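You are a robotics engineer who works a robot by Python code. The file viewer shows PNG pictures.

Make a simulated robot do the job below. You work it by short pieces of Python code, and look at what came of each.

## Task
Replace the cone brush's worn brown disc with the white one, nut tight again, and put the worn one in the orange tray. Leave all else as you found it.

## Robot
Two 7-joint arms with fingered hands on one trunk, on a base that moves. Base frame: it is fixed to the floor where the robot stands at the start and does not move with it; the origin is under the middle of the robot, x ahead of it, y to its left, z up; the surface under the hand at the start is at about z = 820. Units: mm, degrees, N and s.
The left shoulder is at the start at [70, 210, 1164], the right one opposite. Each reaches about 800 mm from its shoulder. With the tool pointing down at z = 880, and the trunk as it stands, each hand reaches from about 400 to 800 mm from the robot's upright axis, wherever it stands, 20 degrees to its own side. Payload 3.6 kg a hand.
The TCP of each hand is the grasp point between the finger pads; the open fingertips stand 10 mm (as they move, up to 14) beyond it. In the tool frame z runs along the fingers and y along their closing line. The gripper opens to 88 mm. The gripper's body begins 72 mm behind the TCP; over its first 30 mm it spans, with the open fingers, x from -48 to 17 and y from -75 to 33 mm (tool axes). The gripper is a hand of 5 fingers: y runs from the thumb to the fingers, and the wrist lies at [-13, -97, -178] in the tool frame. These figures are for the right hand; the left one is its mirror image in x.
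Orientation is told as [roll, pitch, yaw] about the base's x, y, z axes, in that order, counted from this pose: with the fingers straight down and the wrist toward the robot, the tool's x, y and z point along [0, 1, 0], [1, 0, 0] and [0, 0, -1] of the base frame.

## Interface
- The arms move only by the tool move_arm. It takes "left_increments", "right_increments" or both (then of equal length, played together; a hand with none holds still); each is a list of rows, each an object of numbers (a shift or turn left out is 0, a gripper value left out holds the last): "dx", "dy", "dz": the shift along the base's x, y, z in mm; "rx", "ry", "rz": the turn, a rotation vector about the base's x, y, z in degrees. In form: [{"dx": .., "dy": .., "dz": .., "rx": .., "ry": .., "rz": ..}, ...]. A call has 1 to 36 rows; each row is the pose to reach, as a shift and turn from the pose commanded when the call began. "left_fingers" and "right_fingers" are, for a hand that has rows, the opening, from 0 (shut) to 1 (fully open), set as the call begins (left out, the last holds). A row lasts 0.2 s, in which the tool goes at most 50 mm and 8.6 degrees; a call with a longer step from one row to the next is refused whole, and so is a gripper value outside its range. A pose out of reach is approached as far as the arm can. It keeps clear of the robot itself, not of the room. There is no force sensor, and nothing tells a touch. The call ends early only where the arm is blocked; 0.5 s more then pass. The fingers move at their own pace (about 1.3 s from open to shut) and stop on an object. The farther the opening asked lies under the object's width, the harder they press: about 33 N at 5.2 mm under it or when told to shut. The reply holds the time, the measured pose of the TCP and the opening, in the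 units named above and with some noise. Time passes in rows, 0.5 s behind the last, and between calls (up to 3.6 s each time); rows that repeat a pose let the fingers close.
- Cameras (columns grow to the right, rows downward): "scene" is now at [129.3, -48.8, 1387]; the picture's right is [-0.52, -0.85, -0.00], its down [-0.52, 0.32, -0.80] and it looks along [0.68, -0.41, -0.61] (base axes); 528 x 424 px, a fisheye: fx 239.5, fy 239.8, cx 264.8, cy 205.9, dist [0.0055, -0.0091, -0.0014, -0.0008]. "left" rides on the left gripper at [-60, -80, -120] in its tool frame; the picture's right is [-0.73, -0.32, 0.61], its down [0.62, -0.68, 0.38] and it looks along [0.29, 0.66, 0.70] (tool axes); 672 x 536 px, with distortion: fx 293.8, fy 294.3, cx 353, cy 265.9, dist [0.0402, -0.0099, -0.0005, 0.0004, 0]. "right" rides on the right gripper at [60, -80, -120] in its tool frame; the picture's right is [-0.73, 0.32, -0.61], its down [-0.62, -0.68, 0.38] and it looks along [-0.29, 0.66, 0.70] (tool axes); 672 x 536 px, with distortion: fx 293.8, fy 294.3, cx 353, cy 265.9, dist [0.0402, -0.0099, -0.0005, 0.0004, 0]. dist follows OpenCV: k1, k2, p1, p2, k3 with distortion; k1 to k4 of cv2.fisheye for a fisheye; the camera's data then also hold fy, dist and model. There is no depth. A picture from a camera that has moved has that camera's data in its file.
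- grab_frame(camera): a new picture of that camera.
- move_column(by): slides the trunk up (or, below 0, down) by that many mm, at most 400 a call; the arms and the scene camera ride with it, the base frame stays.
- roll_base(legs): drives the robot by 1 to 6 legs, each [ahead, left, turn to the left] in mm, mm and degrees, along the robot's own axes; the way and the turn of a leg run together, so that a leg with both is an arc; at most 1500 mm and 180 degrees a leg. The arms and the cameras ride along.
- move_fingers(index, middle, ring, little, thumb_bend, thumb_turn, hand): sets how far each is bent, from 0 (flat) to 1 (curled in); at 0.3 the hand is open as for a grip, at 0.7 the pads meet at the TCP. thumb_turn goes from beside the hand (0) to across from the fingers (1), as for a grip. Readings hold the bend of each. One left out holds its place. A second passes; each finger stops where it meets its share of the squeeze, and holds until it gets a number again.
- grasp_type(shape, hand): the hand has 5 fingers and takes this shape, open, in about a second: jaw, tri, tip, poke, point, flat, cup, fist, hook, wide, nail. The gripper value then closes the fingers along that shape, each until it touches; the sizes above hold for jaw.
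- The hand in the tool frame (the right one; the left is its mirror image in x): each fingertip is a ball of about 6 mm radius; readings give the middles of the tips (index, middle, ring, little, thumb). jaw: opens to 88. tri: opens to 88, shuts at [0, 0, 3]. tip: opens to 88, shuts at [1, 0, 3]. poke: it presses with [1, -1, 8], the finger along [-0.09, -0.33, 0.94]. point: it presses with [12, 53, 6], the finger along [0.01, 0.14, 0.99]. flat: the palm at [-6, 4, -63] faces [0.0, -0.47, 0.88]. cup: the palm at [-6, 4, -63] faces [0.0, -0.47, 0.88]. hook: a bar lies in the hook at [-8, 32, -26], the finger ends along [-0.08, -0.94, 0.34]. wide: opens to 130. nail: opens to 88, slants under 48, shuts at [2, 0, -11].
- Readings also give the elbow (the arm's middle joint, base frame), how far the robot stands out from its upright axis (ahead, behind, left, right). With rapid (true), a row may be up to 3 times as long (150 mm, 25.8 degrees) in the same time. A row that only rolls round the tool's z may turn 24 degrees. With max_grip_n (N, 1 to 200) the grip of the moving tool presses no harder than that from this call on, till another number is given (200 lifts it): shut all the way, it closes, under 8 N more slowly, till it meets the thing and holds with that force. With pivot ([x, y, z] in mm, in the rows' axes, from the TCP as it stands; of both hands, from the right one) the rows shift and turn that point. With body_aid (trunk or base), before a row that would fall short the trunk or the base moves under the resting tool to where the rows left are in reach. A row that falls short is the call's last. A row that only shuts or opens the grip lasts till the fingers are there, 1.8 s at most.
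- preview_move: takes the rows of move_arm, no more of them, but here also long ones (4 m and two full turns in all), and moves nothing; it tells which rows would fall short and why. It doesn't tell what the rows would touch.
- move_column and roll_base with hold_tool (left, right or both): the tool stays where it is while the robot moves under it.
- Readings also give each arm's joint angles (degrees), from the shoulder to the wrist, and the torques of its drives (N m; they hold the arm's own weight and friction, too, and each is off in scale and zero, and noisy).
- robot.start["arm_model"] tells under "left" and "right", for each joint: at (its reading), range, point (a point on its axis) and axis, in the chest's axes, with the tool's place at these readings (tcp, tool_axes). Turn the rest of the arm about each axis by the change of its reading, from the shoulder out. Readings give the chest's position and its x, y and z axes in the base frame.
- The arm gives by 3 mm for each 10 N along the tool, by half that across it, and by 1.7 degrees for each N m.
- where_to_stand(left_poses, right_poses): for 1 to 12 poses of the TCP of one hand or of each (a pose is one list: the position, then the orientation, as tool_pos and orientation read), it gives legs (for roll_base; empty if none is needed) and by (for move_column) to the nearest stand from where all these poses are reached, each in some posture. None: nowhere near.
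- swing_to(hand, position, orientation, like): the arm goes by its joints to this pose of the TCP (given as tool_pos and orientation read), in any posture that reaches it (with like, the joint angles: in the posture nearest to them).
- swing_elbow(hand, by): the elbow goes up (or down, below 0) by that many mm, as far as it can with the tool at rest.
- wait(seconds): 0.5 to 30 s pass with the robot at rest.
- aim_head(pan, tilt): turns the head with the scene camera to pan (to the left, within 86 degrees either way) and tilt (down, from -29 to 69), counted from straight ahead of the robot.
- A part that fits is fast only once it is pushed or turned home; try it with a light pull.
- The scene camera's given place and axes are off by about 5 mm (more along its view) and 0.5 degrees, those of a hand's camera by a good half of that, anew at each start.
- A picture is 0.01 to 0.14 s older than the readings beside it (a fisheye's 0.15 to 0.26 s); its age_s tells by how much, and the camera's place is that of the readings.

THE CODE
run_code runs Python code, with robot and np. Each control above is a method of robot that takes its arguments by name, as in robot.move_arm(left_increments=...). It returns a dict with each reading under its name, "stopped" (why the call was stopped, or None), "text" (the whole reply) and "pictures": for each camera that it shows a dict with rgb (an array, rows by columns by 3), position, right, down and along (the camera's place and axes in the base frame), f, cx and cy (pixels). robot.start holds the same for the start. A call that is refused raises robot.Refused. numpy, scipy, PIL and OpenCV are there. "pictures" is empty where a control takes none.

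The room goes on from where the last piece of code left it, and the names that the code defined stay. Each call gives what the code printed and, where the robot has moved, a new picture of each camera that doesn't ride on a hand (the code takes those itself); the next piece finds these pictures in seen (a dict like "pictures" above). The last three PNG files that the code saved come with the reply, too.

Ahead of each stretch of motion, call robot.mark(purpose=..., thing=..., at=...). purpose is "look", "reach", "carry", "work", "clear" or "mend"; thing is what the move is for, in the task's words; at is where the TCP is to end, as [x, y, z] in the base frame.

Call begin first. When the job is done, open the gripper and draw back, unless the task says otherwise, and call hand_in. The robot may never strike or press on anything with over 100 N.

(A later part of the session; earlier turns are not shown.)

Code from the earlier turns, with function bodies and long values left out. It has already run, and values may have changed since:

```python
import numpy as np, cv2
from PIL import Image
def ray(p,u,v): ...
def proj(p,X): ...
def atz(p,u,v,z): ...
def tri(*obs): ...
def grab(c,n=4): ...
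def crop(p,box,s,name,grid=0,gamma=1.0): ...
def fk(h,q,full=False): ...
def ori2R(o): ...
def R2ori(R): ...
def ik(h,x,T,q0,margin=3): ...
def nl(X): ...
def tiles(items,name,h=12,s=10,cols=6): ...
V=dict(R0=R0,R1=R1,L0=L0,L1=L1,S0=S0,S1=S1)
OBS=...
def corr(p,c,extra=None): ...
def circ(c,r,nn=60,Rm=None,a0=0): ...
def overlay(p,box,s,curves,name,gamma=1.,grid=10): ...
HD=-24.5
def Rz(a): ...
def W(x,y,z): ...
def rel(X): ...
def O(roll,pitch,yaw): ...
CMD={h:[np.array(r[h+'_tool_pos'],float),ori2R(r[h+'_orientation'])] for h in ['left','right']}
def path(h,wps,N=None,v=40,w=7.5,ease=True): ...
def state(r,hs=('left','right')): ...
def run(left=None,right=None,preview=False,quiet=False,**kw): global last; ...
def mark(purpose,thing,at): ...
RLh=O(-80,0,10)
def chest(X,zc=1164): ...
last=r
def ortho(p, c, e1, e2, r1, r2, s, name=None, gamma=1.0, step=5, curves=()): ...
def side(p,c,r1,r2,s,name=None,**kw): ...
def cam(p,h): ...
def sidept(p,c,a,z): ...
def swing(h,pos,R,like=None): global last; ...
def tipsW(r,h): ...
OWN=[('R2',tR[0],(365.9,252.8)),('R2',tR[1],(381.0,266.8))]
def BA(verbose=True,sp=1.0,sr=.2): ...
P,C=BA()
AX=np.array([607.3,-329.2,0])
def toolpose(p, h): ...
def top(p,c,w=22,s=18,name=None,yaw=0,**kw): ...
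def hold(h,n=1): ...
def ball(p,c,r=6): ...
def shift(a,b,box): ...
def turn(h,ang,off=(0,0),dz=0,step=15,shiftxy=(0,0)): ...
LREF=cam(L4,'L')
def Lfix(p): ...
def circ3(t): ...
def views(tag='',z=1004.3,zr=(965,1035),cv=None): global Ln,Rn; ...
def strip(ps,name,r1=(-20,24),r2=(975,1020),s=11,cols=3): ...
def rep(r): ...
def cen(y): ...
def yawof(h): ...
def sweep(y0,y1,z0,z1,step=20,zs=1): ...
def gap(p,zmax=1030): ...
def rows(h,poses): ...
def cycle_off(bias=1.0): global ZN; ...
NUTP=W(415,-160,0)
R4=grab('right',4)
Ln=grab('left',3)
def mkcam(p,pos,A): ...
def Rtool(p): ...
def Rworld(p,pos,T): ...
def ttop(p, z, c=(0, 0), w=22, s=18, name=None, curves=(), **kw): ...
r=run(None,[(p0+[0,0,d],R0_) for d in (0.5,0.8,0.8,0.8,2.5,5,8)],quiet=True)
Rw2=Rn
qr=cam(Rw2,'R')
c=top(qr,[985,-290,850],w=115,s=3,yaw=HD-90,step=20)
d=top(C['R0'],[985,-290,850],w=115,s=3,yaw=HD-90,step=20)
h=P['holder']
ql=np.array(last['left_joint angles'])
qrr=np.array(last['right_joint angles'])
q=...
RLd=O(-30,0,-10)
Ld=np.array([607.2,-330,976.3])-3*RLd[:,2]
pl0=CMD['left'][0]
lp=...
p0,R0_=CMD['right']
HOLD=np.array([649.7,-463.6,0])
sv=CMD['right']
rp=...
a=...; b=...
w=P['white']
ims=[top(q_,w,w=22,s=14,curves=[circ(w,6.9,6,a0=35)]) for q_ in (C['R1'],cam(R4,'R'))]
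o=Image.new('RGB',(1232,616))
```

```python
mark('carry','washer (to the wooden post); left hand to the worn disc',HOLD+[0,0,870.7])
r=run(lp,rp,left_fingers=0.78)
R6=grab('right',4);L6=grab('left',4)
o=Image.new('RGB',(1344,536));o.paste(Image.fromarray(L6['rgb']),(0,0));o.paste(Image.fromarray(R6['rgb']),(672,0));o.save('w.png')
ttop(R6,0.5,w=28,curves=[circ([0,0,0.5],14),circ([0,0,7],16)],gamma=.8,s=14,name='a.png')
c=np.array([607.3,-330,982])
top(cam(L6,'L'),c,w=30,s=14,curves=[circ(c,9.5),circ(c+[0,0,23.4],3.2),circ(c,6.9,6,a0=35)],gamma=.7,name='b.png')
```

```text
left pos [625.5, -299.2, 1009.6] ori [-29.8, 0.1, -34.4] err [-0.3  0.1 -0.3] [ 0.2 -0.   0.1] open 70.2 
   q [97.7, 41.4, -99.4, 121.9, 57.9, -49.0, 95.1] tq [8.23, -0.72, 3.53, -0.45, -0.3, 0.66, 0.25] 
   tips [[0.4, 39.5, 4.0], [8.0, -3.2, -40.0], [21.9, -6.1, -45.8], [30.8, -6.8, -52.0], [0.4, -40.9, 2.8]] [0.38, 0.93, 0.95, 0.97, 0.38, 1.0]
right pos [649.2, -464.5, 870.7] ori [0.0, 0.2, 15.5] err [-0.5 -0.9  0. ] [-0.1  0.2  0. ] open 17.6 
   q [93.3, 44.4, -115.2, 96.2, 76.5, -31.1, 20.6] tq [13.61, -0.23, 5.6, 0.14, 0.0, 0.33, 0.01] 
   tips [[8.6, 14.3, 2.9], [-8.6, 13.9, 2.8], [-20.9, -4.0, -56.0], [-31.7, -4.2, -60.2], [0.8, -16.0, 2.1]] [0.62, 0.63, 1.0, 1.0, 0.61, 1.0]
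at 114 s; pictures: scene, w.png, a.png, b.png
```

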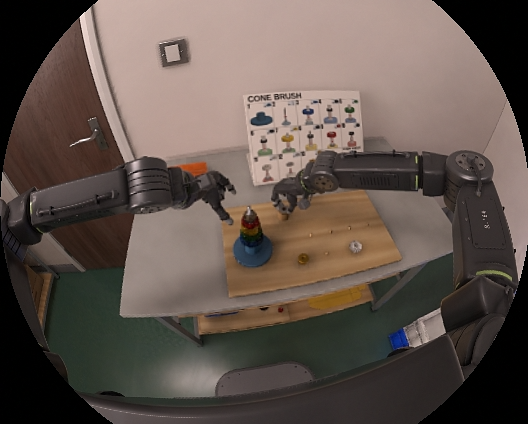

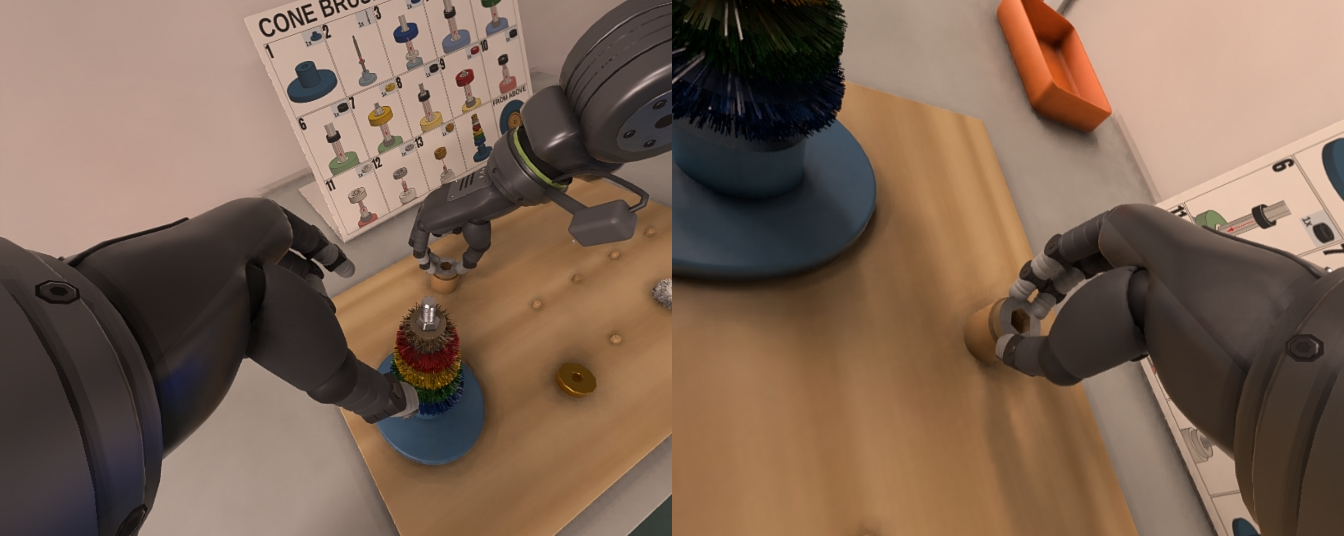

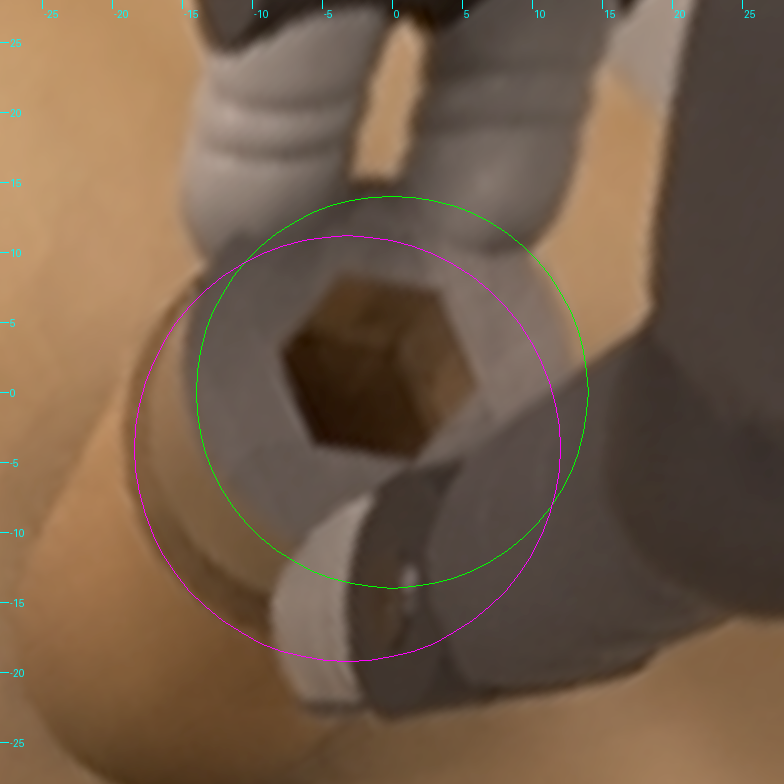

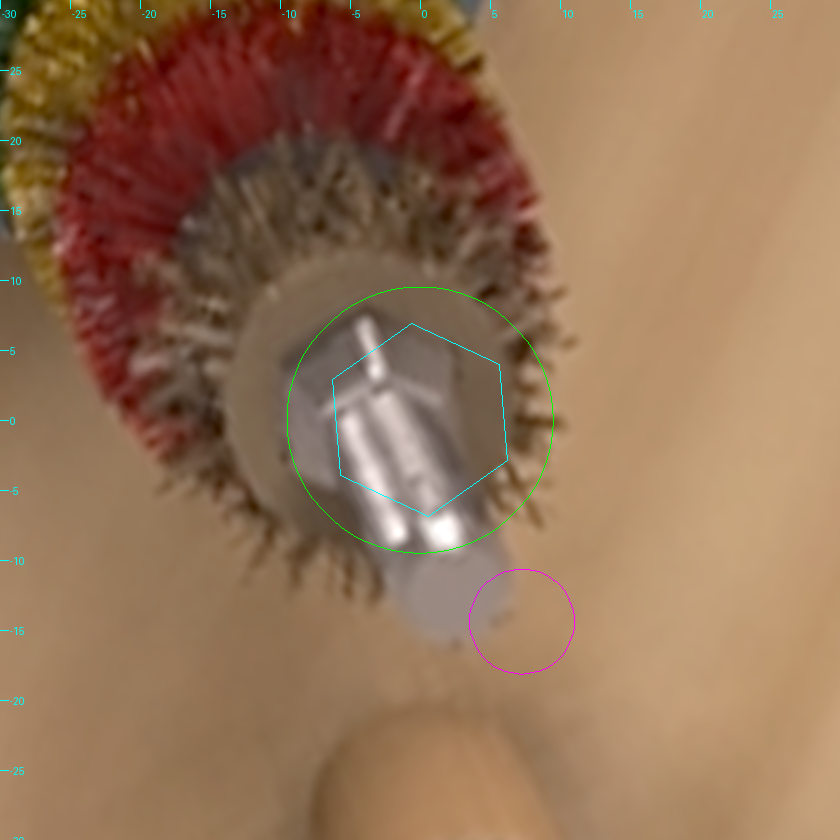

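```python
q=cam(L6,'L')
it=[(k,L6,*proj(q,P[k])[0]) for k in ['peg1','peg2','peg3','peg5','white','cBL','cTL']]
tL=tipsW(last,'left')
it+=[('Ltip%d'%i,L6,*proj(q,tL[i])[0]) for i in (0,4)]
it+=[('nut',L6,*proj(q,NUTP+[0,0,849.5])[0])]
q6=cam(R6,'R');it+=[('bBL R6',R6,*proj(q6,P['bBL'])[0]),('cBL R6',R6,*proj(q6,P['cBL'])[0])]
tiles(it,'a.png',cols=4,h=16,s=10)
c=np.array([607.3,-330,843])
top(q,c,w=62,s=6,curves=[circ(c,51)],gamma=.7,name='b.png')
top(q6,c,w=62,s=6,curves=[circ(c,51)],gamma=.7,name='c.png')
```

```text
at 114 s; pictures: a.png, b.png, c.png
```

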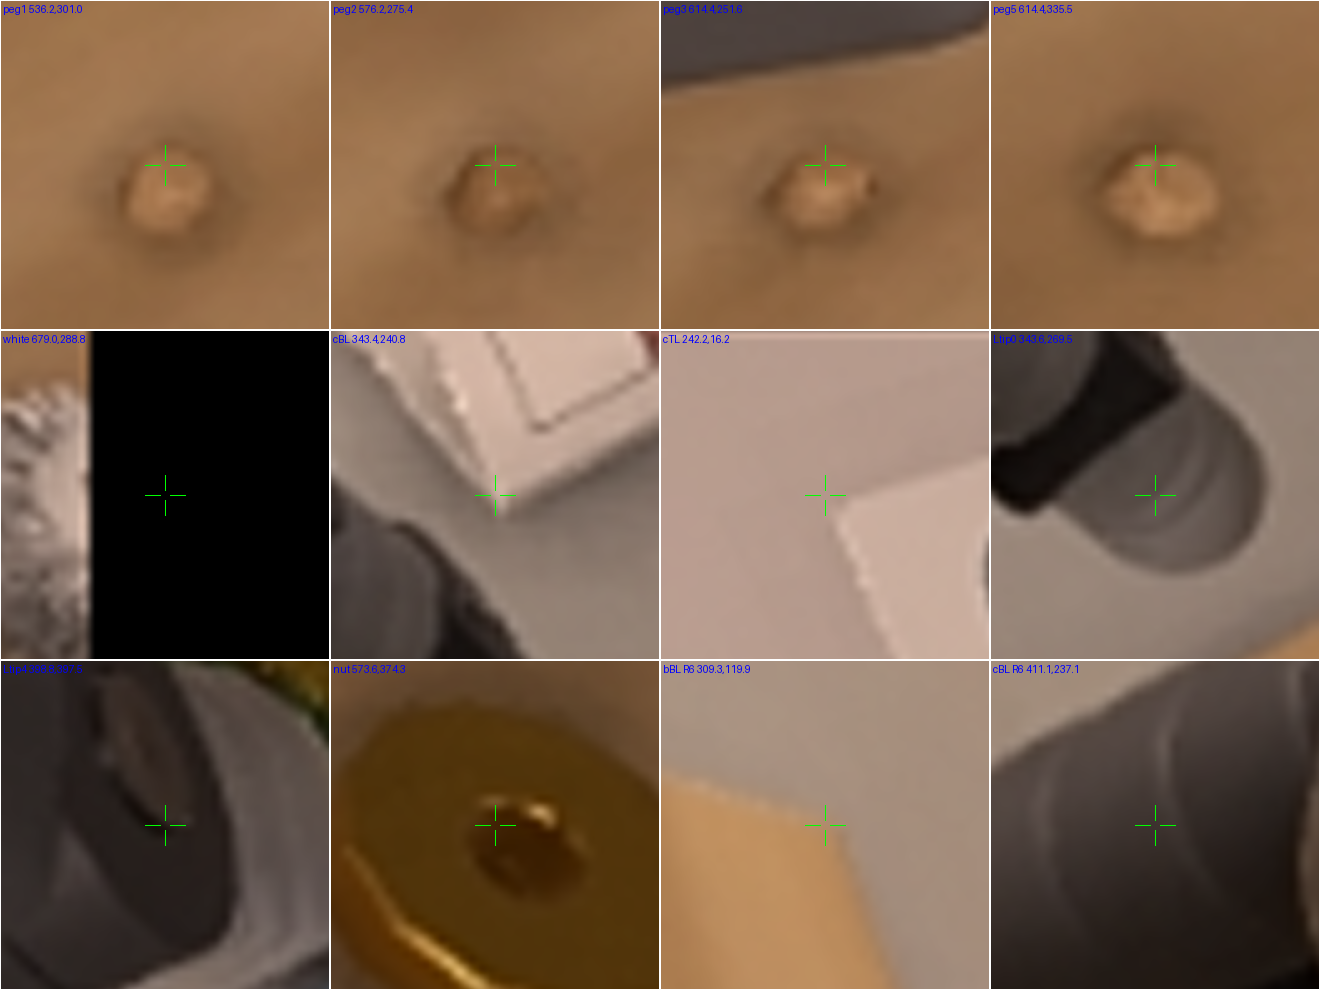

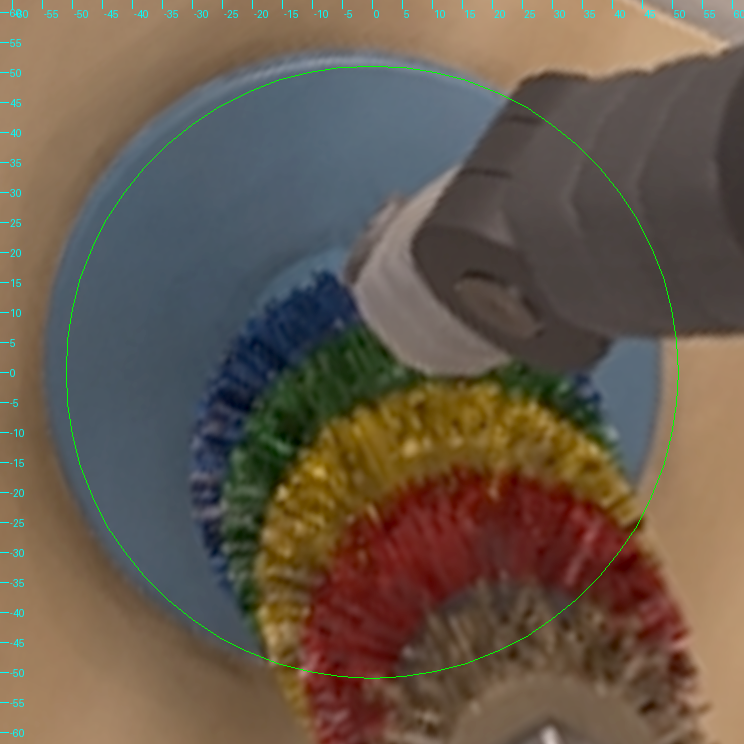

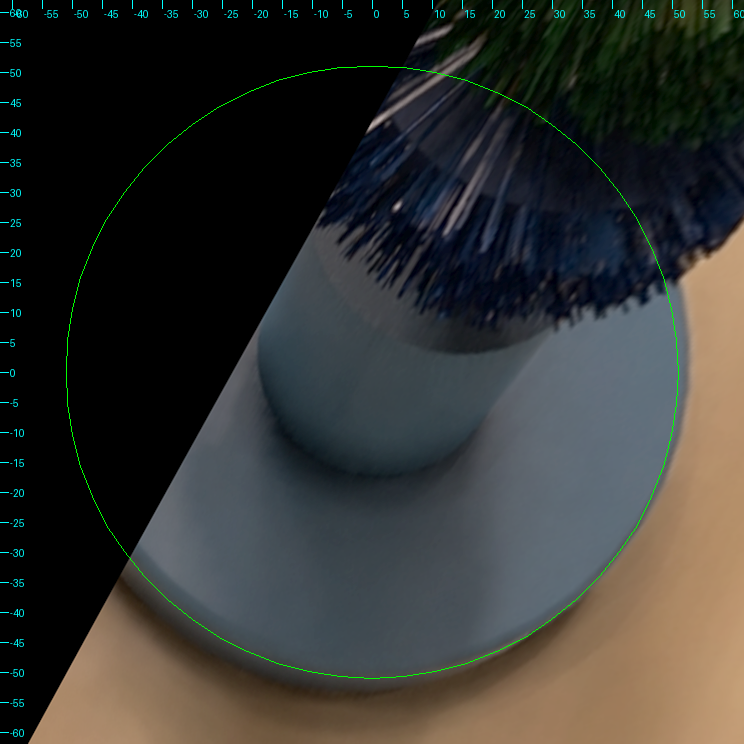

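```python
V['L6']=L6;V['R6']=R6
for k,uv in dict(peg1=(537.0,302.8),peg2=(577.0,277.4),peg3=(615.1,253.5),peg5=(615.6,338.1),cBL=(344.0,242.8),cTL=(242.8,17.6)).items(): OBS[k]['L6']=uv
OBS['bBL']['R6']=(310.6,119.9)
uvdisc=proj(q,[603.6,-328.7,982])[0];uvstud=proj(q,[607.3+2.2,-330-12.0,982])[0]
OWN.append(('L6',tL[0],(345.4,268.2)))
P,C=BA()
for nm,qq in [('mount only',cam(L6,'L')),('fitted',C['L6'])]:
    print(nm,atz(qq,*uvdisc,982).round(1),atz(qq,*uvstud,1005.4).round(1))
print(last['left_tool_pos'],CMD['left'][0])
```

```text
cost 36.4645908532426 {'R': array([-0.59, -1.74, -4.02, -0.25, -0.28, -0.41]), 'L': array([-1.15,  3.46,  0.34,  0.05,  0.06,  0.03]), 'S': array([-1.04, -9.54,  4.16, -0.1 , -0.04,  0.59])} [ 0.15 -1.49  0.04] sd [0.64 0.67 1.41 0.16 0.15 0.15 0.73 0.71 1.12 0.14 0.16 0.15]
R0 [-0.28  0.1  -0.51 -0.03  0.08 -0.07]
R1 [-0.06 -0.34  0.06  0.02  0.11  0.02]
L0 [ 0.35 -0.12 -0.56 -0.01 -0.03  0.13]
L1 [-0.43  0.07  0.14  0.05  0.05 -0.04]
S0 [-0.06 -0.04 -0.16  0.04  0.    0.04]
S1 [ 0.37 -0.13  0.23  0.01 -0.02 -0.09]
L2 [-0.39  0.44 -0.17 -0.05 -0.13 -0.04]
R2 [ 0.2   0.31  1.04 -0.01  0.03  0.02]
L6 [ 0.67 -0.68  0.29 -0.15 -0.07 -0.01]
R6 [-0.35  0.36 -0.28  0.02  0.08  0.08]
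holder [ 649.  -463.4  862.8] [1.  0.9 1.3] {'R0': 0.1, 'R1': 0.3, 'L1': 0.2, 'S0': 0.3, 'S1': 0.4, 'R2': 0.2}
rod [ 607.2 -329.1 1004.2] [0.8 0.8 0.9] {'R0': 0.2, 'L1': 0.1, 'S0': 0.3, 'S1': 0.1, 'L2': 0.1, 'R2': 0.1}
peg1 [ 551.6 -483.6  839.6] [1.  1.  1.3] {'R0': 0.7, 'R1': 0.2, 'S1': 0.2, 'L2': 0.1, 'R2': 0.2, 'L6': 0.2}
peg2 [ 526.5 -537.9  839.5] [1.1 1.1 1.4] {'R0': 0.8, 'R1': 0.4, 'S1': 0.2, 'L2': 0.2, 'L6': 0.0}
peg3 [ 501.  -591.8  839.6] [1.1 1.2 1.6] {'R0': 0.4, 'R1': 0.3, 'S1': 0.4, 'L2': 0.3, 'L6': 0.1}
peg5 [ 482.7 -478.8  838.1] [1.  1.  1.3] {'R0': 0.1, 'R1': 0.2, 'S0': 0.4, 'S1': 0.2, 'L2': 0.1, 'L6': 0.1}
white [ 446.6 -556.8  845.4] [1.1 1.1 1.5] {'R0': 0.4, 'R1': 0.1, 'S0': 0.5, 'S1': 0.6, 'L2': 0.5}
bFL [ 530.4 -211.3  833.3] [1.4 1.2 2.2] {'R0': 0.2, 'S0': 0.1, 'S1': 0.4}
bFR [ 328.2 -644.9  833.9] [1.3 1.4 2. ] {'R0': 0.1, 'R1': 0.2, 'S0': 0.3, 'S1': 0.1, 'R2': 0.2}
bBR [ 579.6 -760.1  837.3] [2.  2.  2.8] {'R1': 0.1, 'S0': 0.3, 'S1': 0.1}
bBL [ 783.3 -327.8  833.5] [1.3 1.  1.5] {'R0': 0.2, 'R1': 0.2, 'L0': 0.1, 'L1': 0.0, 'S0': 0.2, 'S1': 0.2, 'R2': 0.1, 'R6': 0.1}
cTL [ 951.9 -530.1 1086.6] [2.  1.3 1.3] {'R0': 0.2, 'L1': 0.1, 'S0': 0.2, 'S1': 0.5, 'L2': 0.3, 'L6': 0.1}
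cBL [ 815.7 -470.3  825.8] [1.4 1.1 1.5] {'R0': 0.3, 'R1': 0.3, 'L1': 0.3, 'S1': 0.2, 'L2': 0.4, 'R2': 0.5, 'L6': 0.5}
cBR [ 650.  -855.3  827.2] [1.9 2.1 2.3] {'R1': 0.1, 'S0': 0.4, 'S1': 0.1, 'R2': 0.1}
tFL [634.   69.1 823.2] [2.  2.  2.9] {'R0': 0.0, 'L0': 0.2, 'S0': 0.1, 'S1': 0.4}
mount only [ 604.2 -327.8  982. ] [ 603.5 -327.1 1005.4]
fitted [ 605.2 -329.2  982. ] [ 604.5 -328.5 1005.4]
[625.5, -299.2, 1009.6] [ 625.7700686  -299.30143622 1009.86921938]
at 114 s; pictures: none, as the robot has not moved
```

```python
WASHPOSE=[CMD['right'][0].copy(),CMD['right'][1].copy()]
Ld=np.array([604.9,-328.4,976.5])-3.2*RLd[:,2]
p0,R0_=CMD['right']
mark('reach','worn brown disc (right hand lets go of the washer)',Ld)
lp=path('left',[(Ld-18*RLd[:,2],RLd),(Ld,RLd)],N=6)
rp=hold('right',3)+[(p0+[0,0,d],R0_) for d in (4,14,30)]
r=run(lp,rp,left_fingers=0.58,right_fingers=0.48)
R7=grab('right',4);L7=grab('left',4)
o=Image.new('RGB',(1344,536));o.paste(Image.fromarray(L7['rgb']),(0,0));o.paste(Image.fromarray(R7['rgb']),(672,0));o.save('w.png')
c=HOLD+[0,0,869.3]
top(Rworld(R7,*CMD['right']),c,w=24,s=15,curves=[circ(c,14),circ(c,6.9,6,a0=35)],gamma=.8,name='a.png')
c=np.array([604.9,-328.4,982]);q=cam(L7,'L');tL=tipsW(r,'left')
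top(q,c,w=38,s=11,curves=[circ(c,9.5),circ(c+[0,0,23.4],3.2),circ(c,6.9,6,a0=35),ball(q,tL[0]),ball(q,tL[4])],gamma=.7,name='b.png')
print(tL[[0,4]].round(1),tL[[0,4]].mean(0))
```

```text
left pos [607.4, -328.3, 977.2] ori [-29.8, 0.1, -34.4] err [ 1.6 -1.2 -2.1] [ 0.2 -0.   0.1] open 52.5 
   q [92.2, 35.0, -99.3, 120.3, 49.1, -51.2, 101.7] tq [8.58, 0.64, 3.68, 0.93, -0.23, 0.57, 0.23] 
   tips [[0.2, 31.7, 4.0], [8.0, -3.2, -40.0], [21.0, -6.2, -47.5], [29.8, -7.4, -51.8], [0.0, -32.5, 2.9]] [0.46, 0.93, 0.95, 0.97, 0.47, 1.0]
right pos [649.2, -462.1, 900.2] ori [0.0, 0.1, 15.5] err [-0.5  1.5 -0.5] [-0.   0.1  0. ] open 42.9 
   q [96.3, 45.5, -113.6, 98.3, 79.3, -34.6, 19.5] tq [13.43, -0.8, 5.67, 0.03, -0.01, 0.33, 0.01] 
   tips [[7.5, 26.4, 2.7], [-7.7, 26.0, 1.8], [-20.9, -5.1, -47.1], [-30.7, -7.4, -52.3], [0.8, -27.6, 2.9]] [0.51, 0.51, 0.95, 0.96, 0.51, 1.0]
[[ 632.5 -347.7  973.6]
 [ 579.8 -311.1  974.7]] [ 606.14592816 -329.41411874  974.15721456]
at 116 s; pictures: scene, w.png, a.png, b.png
```

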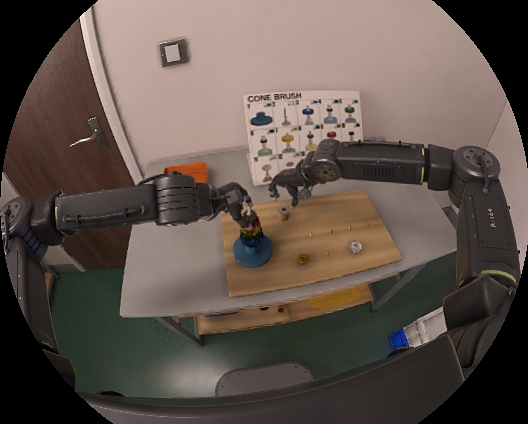

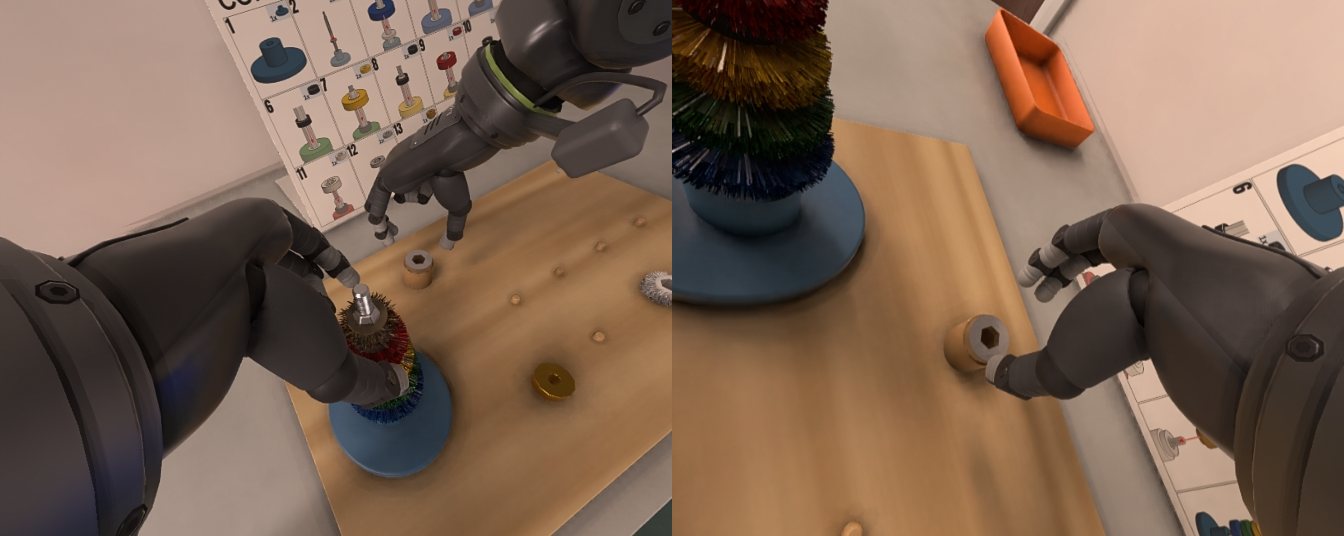

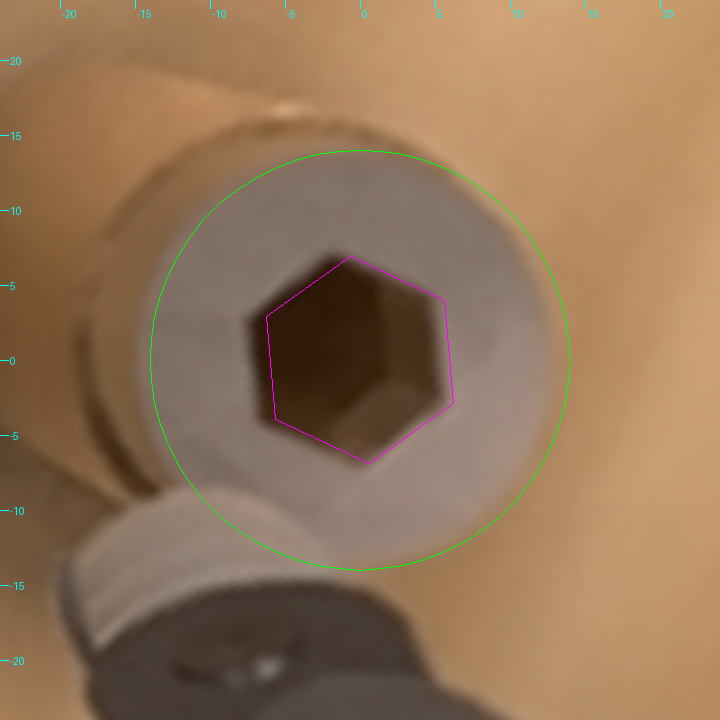

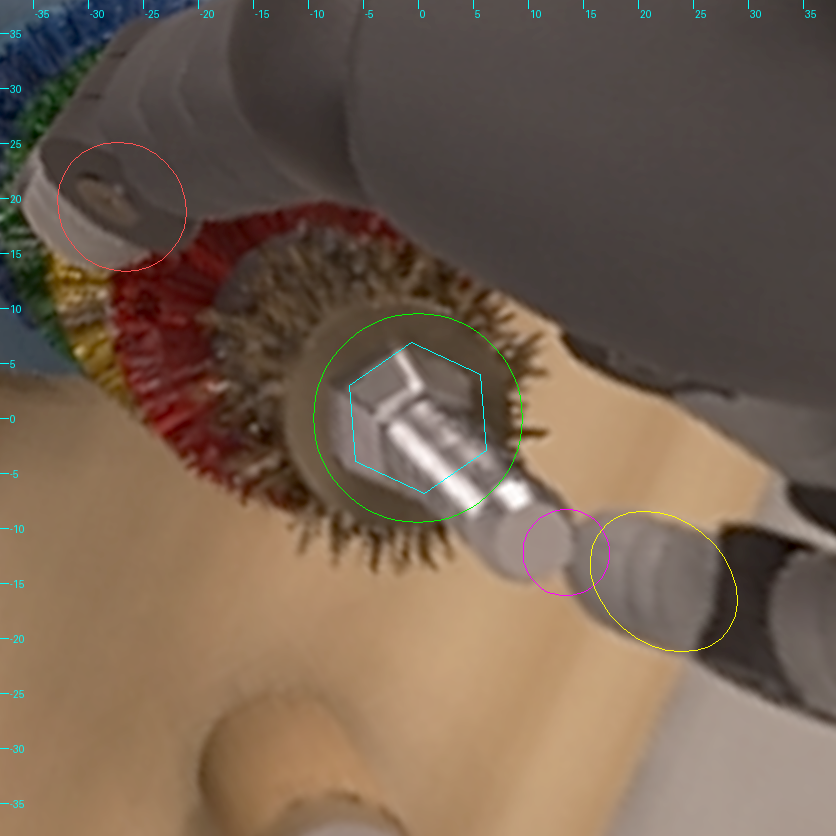

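```python
tgt=CMD['left'][0]+[-2.0,0.2,0.6]
mark('reach','worn brown disc',tgt)
r=run([(tgt,RLd)]*4,None,left_fingers=0.0,max_grip_n=9)
print(r['left_fingertips'])
mark('carry','worn brown disc (off the shaft)',tgt+[0,0,45])
r=run([(tgt+[0,0,d],RLd) for d in (1.5,5,10,16)],None)
L8=grab('left',4)
crop(L8,(270,220,470,420),6,'a.png',10,gamma=.75)
S2=grab('scene',4);crop(S2,(200,170,300,280),9,'b.png',gamma=.8)
```

```text
left pos [604.9, -327.3, 978.9] ori [-29.8, 0.1, -34.4] err [ 1.1 -0.4 -1. ] [ 0.2 -0.   0.1] open 25.3 
   q [92.3, 35.1, -99.2, 120.6, 49.1, -51.4, 101.9] tq [8.62, 0.38, 3.64, 0.4, -0.19, 0.58, 0.26] 
   tips [[-0.3, 21.3, 4.0], [8.0, -3.2, -40.0], [21.0, -6.2, -47.5], [29.8, -7.4, -51.8], [0.4, -22.1, 2.8]] [0.55, 0.93, 0.95, 0.97, 0.58, 1.0]
[[-0.3, 21.3, 4.0], [8.0, -3.2, -40.0], [21.0, -6.2, -47.5], [29.8, -7.4, -51.8], [0.4, -22.1, 2.8]]
left pos [603.8, -329.1, 994.0] ori [-29.8, 0.1, -34.4] err [-0.  -2.2 -1.9] [ 0.2 -0.   0.1] open 26.3 
   q [93.9, 34.9, -99.1, 120.7, 50.9, -51.7, 101.8] tq [8.89, 0.92, 3.89, 0.12, -0.25, 0.66, 0.21] 
   tips [[0.0, 18.9, 3.1], [7.2, -3.6, -47.7], [20.5, -5.7, -54.0], [30.8, -4.9, -58.4], [0.4, -20.8, 2.9]] [0.58, 1.0, 1.0, 1.0, 0.57, 1.0]
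at 119 s; pictures: scene, a.png, b.png
```

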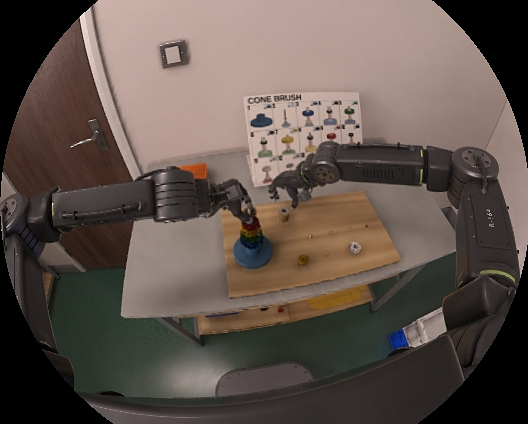

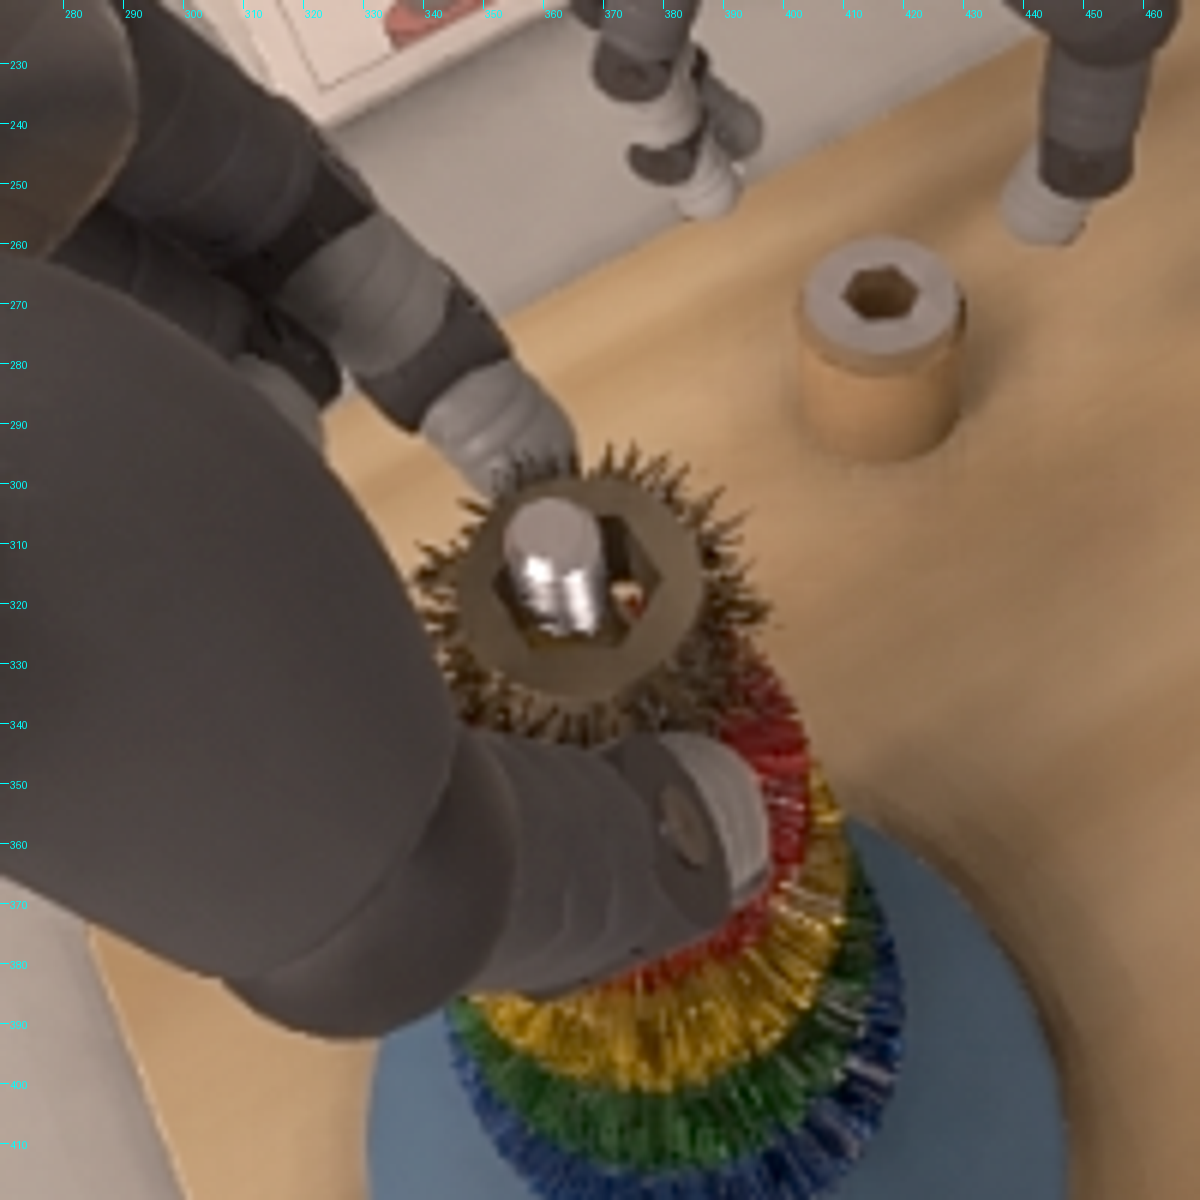

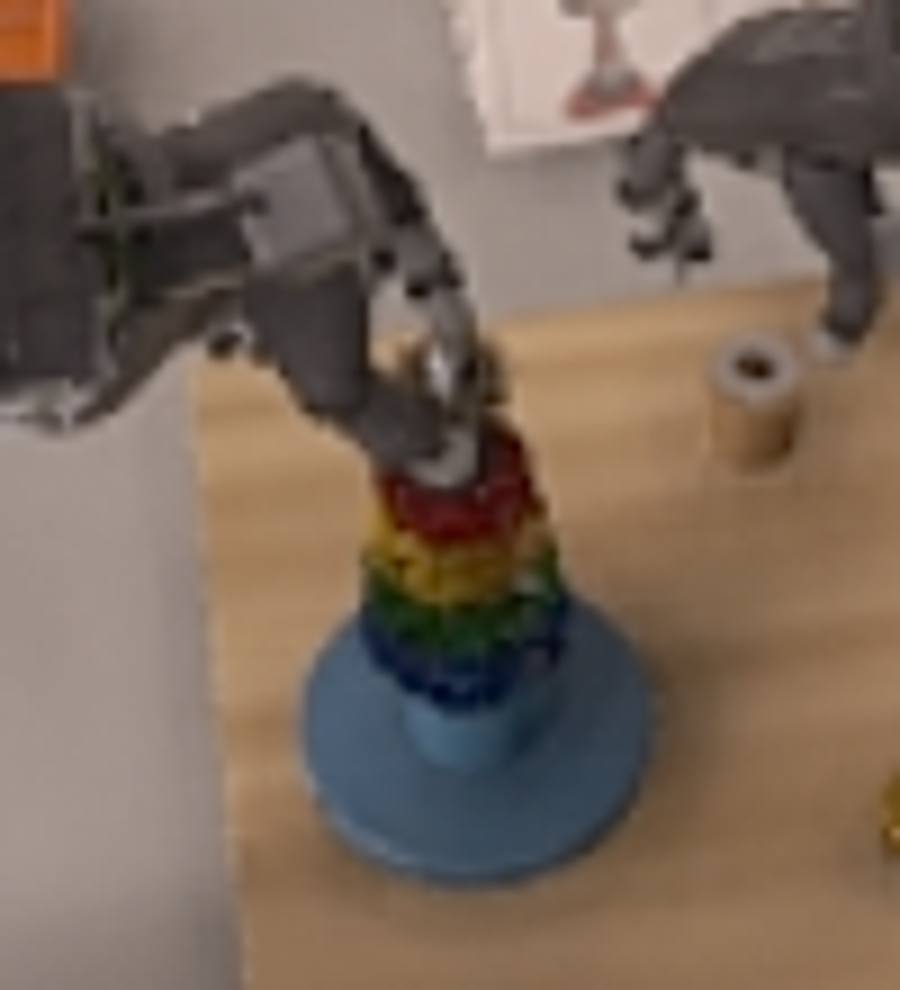

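```python
p0=CMD['left'][0]
RLt=O(-30,0,35)
TR=W(783,148,0)
lp=[(p0+[0.4,0.8,6],RLd),(p0+[0.5,1,15],RLd),(p0+[0.5,1,28],RLd)]
sv=CMD['left'];CMD['left']=list(lp[-1])
lp+=path('left',[(W(520,5,1030),O(-30,0,-3)),(W(700,120,960),O(-30,0,25)),(TR+[0,0,890],RLt)],v=42)
CMD['left']=sv
WH=np.array([*P['white'][:2],0])
rp=hold('right',2)+path('right',[(W(490,-250,915),None),(WH+[0,0,885],O(0,0,40))],N=len(lp)-2)
print(len(lp))
run(lp+[(TR+[0,0,z],RLt) for z in (870,850,835)],rp,preview=True)
print(last['chest position'])
```

```text
15
left hand would fall short: row 18 (row 18: the arm is stretched; short by 15.0 mm and 0.0 degrees; the last pose is in reach with the trunk moved by -50.0 mm; with body_aid the robot looks for a place from which the rows are in reach)
left fingertips at the last pose, as now bent (base frame): [[988.0, -286.0, 831.0], [961.0, -259.0, 872.0], [956.0, -245.0, 870.0], [954.0, -234.0, 869.0], [949.0, -293.0, 831.0]]
right fingertips at the last pose, as now bent (base frame): [[471.0, -543.0, 882.0], [475.0, -557.0, 882.0], [446.0, -578.0, 932.0], [448.0, -588.0, 937.0], [420.0, -564.0, 882.0]]
[194.5, -99.6, 1169.7]
at 119 s; pictures: scene
```

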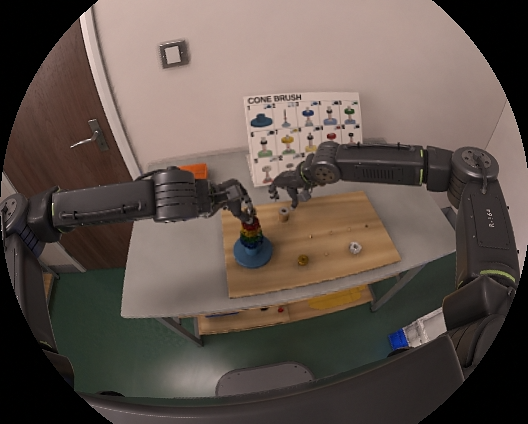

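```python
lp[-1]=(TR+[0,0,900],RLt)
p0=CMD['left'][0]
lp=[(p0+[0.4,0.8,6],RLd),(p0+[0.5,1,15],RLd),(p0+[0.5,1,28],RLd)]
sv=CMD['left'];CMD['left']=list(lp[-1])
lp+=path('left',[(W(520,5,1030),O(-30,0,-3)),(W(700,120,965),O(-30,0,25)),(TR+[0,0,900],RLt)],v=42)
CMD['left']=sv
rp=hold('right',2)+path('right',[(W(490,-250,935),None),(WH+[0,0,925],O(0,0,40))],N=len(lp)-2)
mark('carry','worn brown disc (to the orange tray); right hand to the white disc',TR+[0,0,836])
r=run(lp,rp,right_fingers=0.56)
print(r['chest position'])
R9=grab('right',4);L9=grab('left',4)
o=Image.new('RGB',(1344,536));o.paste(Image.fromarray(L9['rgb']),(0,0));o.paste(Image.fromarray(R9['rgb']),(672,0));o.save('w.png')
q=cam(L9,'L')
tc=W(789,154,861.5)
rim=np.array([tc+Rz(HD-1.5)@[a,b,0] for a,b in [(58,79),(58,-79),(-58,-79),(-58,79),(58,79)]])
rim=np.concatenate([np.linspace(rim[i],rim[i+1],10) for i in range(4)])
overlay(q,(150,150,560,536),3,[rim,TR+[0,0,826],np.array([TR+[0,0,826],TR+[0,0,900]])],'a.png')
w=P['white']
top(cam(R9,'R'),w,w=24,s=15,curves=[circ(w,6.9,6,a0=35),circ(w,16.5)],name='b.png')
```

```text
left pos [970.7, -286.4, 899.6] ori [-29.8, 0.1, 10.5] err [ 2.4  0.6 -0.4] [ 0.2  0.1 -0. ] open 25.6 
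   q [79.7, 12.7, -96.4, 32.5, 64.9, -35.9, 81.6] tq [12.56, 1.2, 1.41, -0.24, -0.14, 0.76, 0.23] 
   tips [[-0.1, 19.5, 3.6], [7.4, -2.2, -49.1], [20.6, -4.5, -55.2], [31.8, -3.8, -59.1], [1.9, -21.5, 1.8]] [0.57, 1.0, 1.0, 1.0, 0.57, 1.0]
right pos [448.4, -555.3, 922.9] ori [0.1, 0.1, 15.5] err [ 1.8  1.5 -2.1] [ 0.1  0.1 -0. ] open 48.5 
   q [101.7, 89.5, -115.7, 122.8, 87.6, -41.4, -8.6] tq [5.89, -2.17, 5.26, 1.06, 0.14, 0.34, 0.01] 
   tips [[7.5, 29.8, 3.1], [-7.6, 30.4, 3.4], [-20.9, -5.1, -47.1], [-30.7, -7.4, -52.3], [0.1, -31.4, 3.6]] [0.48, 0.48, 0.95, 0.96, 0.48, 1.0]
[194.7, -101.3, 1172.2]
at 123 s; pictures: scene, w.png, a.png, b.png
```

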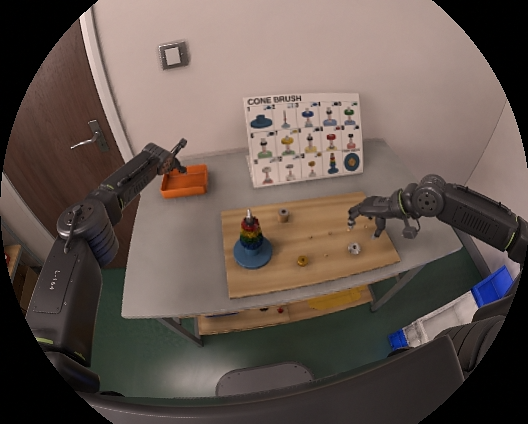

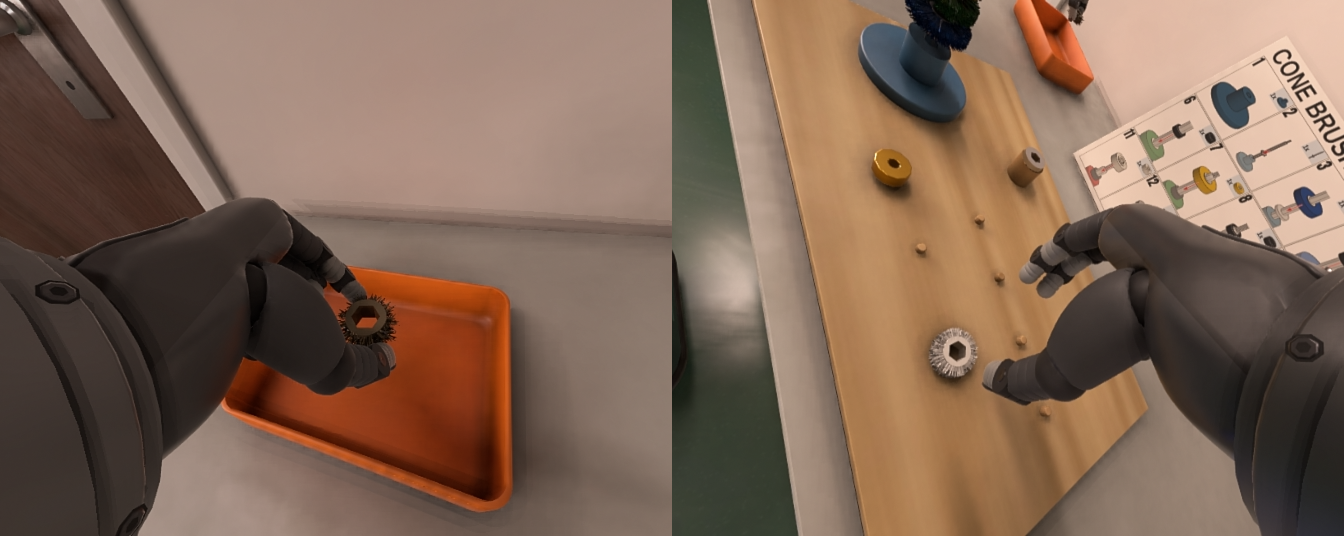

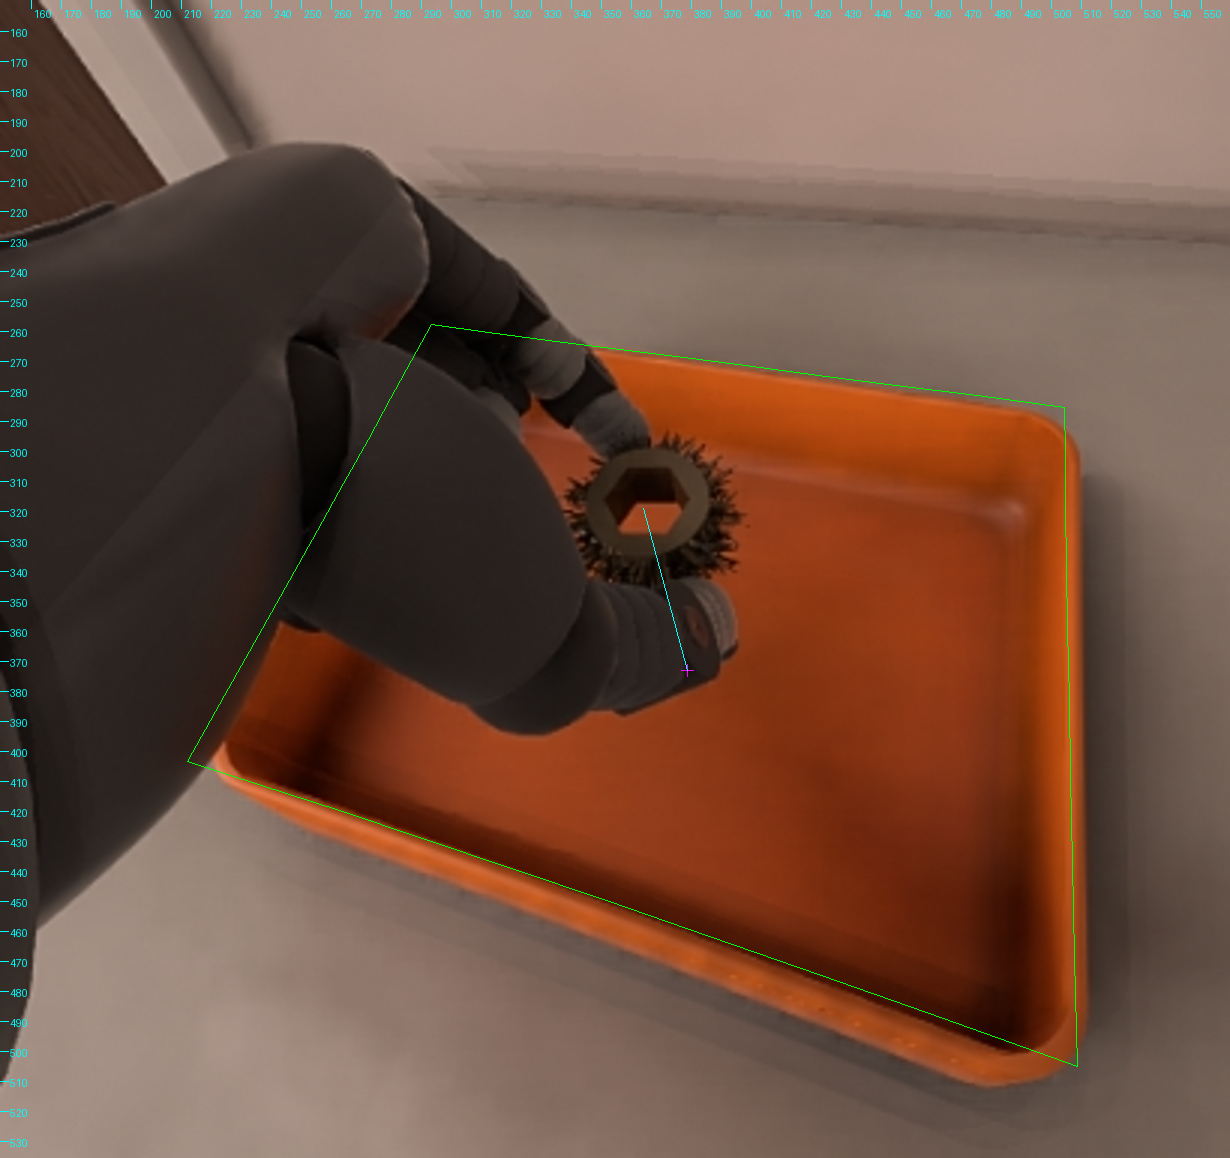

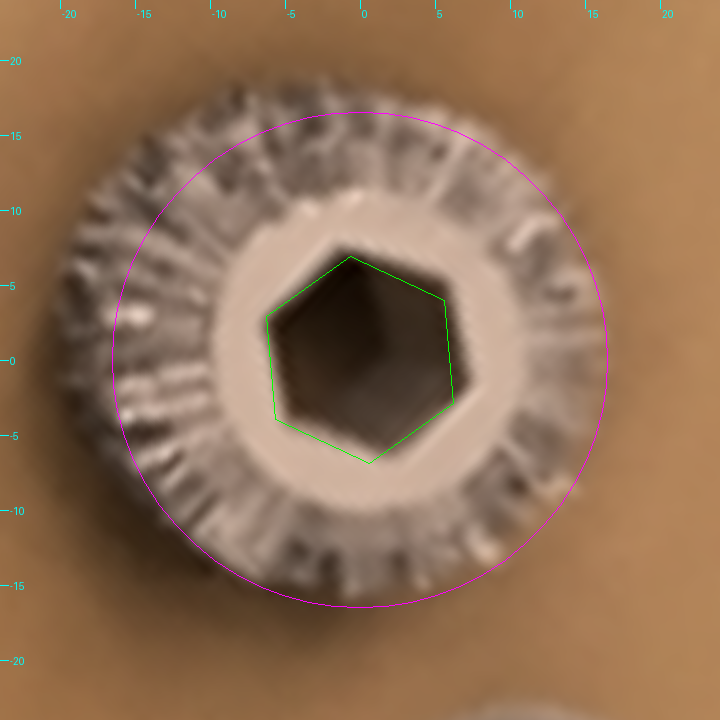

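```python
mark('carry','worn brown disc (into the orange tray)',W(793,148,836))
r=robot.move_column(by=-60,hold_tool='left');last=r
print(r['text'][:200]);print(r['chest position'])
CMD['right'][0]=CMD['right'][0]+[0,0,-60]
state(r)
TR=W(792,148,0)
lp=[(TR+[0,0,0]+(CMD['left'][0]-TR)*[f,f,0]+[0,0,z],RLt) for f,z in ((.6,890),(.1,872),(0,855),(0,843),(0,837))]
run(lp,None,preview=True)
R10=grab('right',4)
w=P['white']
top(cam(R10,'R'),w,w=24,s=15,curves=[circ(w,6.9,6,a0=44),circ(w,16.5)],name='b.png')
ttop(R10,CMD['right'][0][2]-845.4,w=24,s=15,name='a.png')
```

```text
t: 125.0
left_tool_pos: [970.2, -286.0, 899.9]
left_orientation: [-29.8, 0.1, 10.4]
left_opening: 25.7
left_shape: tip
left_bend: [0.57, 1.0, 1.0, 1.0, 0.57, 1.0]
left_fingertips: [[-0.1, 19.5, 3.6], 
[193.8, -99.2, 1107.7]
left pos [970.2, -286.0, 899.9] ori [-29.8, 0.1, 10.4] err [ 1.9  1.  -0.1] [ 0.2  0.1 -0.1] open 25.7 
   q [87.1, 16.9, -98.2, 41.5, 67.0, -42.2, 83.7] tq [11.93, 0.88, 2.22, -0.22, -0.05, 0.74, 0.16] 
   tips [[-0.1, 19.5, 3.6], [7.4, -2.2, -49.1], [20.6, -4.5, -55.2], [31.8, -3.8, -59.1], [0.5, -20.1, 1.7]] [0.57, 1.0, 1.0, 1.0, 0.57, 1.0]
right pos [447.7, -555.9, 863.3] ori [0.1, 0.1, 15.5] err [ 1.1  0.9 -1.7] [ 0.1  0.1 -0. ] open 48.5 
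   q [112.8, 89.6, -125.8, 123.1, 88.1, -42.2, -8.6] tq [5.35, -4.51, 5.18, 0.84, 0.12, 0.41, -0.01] 
   tips [[7.5, 29.8, 3.1], [-7.6, 30.4, 3.4], [-20.9, -5.1, -47.1], [-30.7, -7.4, -52.3], [0.1, -31.4, 3.6]] [0.48, 0.48, 0.95, 0.96, 0.48, 1.0]
every row is in reach
left fingertips at the last pose, as now bent (base frame): [[997.0, -288.0, 833.0], [971.0, -260.0, 875.0], [966.0, -246.0, 874.0], [964.0, -235.0, 872.0], [959.0, -293.0, 834.0]]
at 125 s; pictures: scene, b.png, a.png
```

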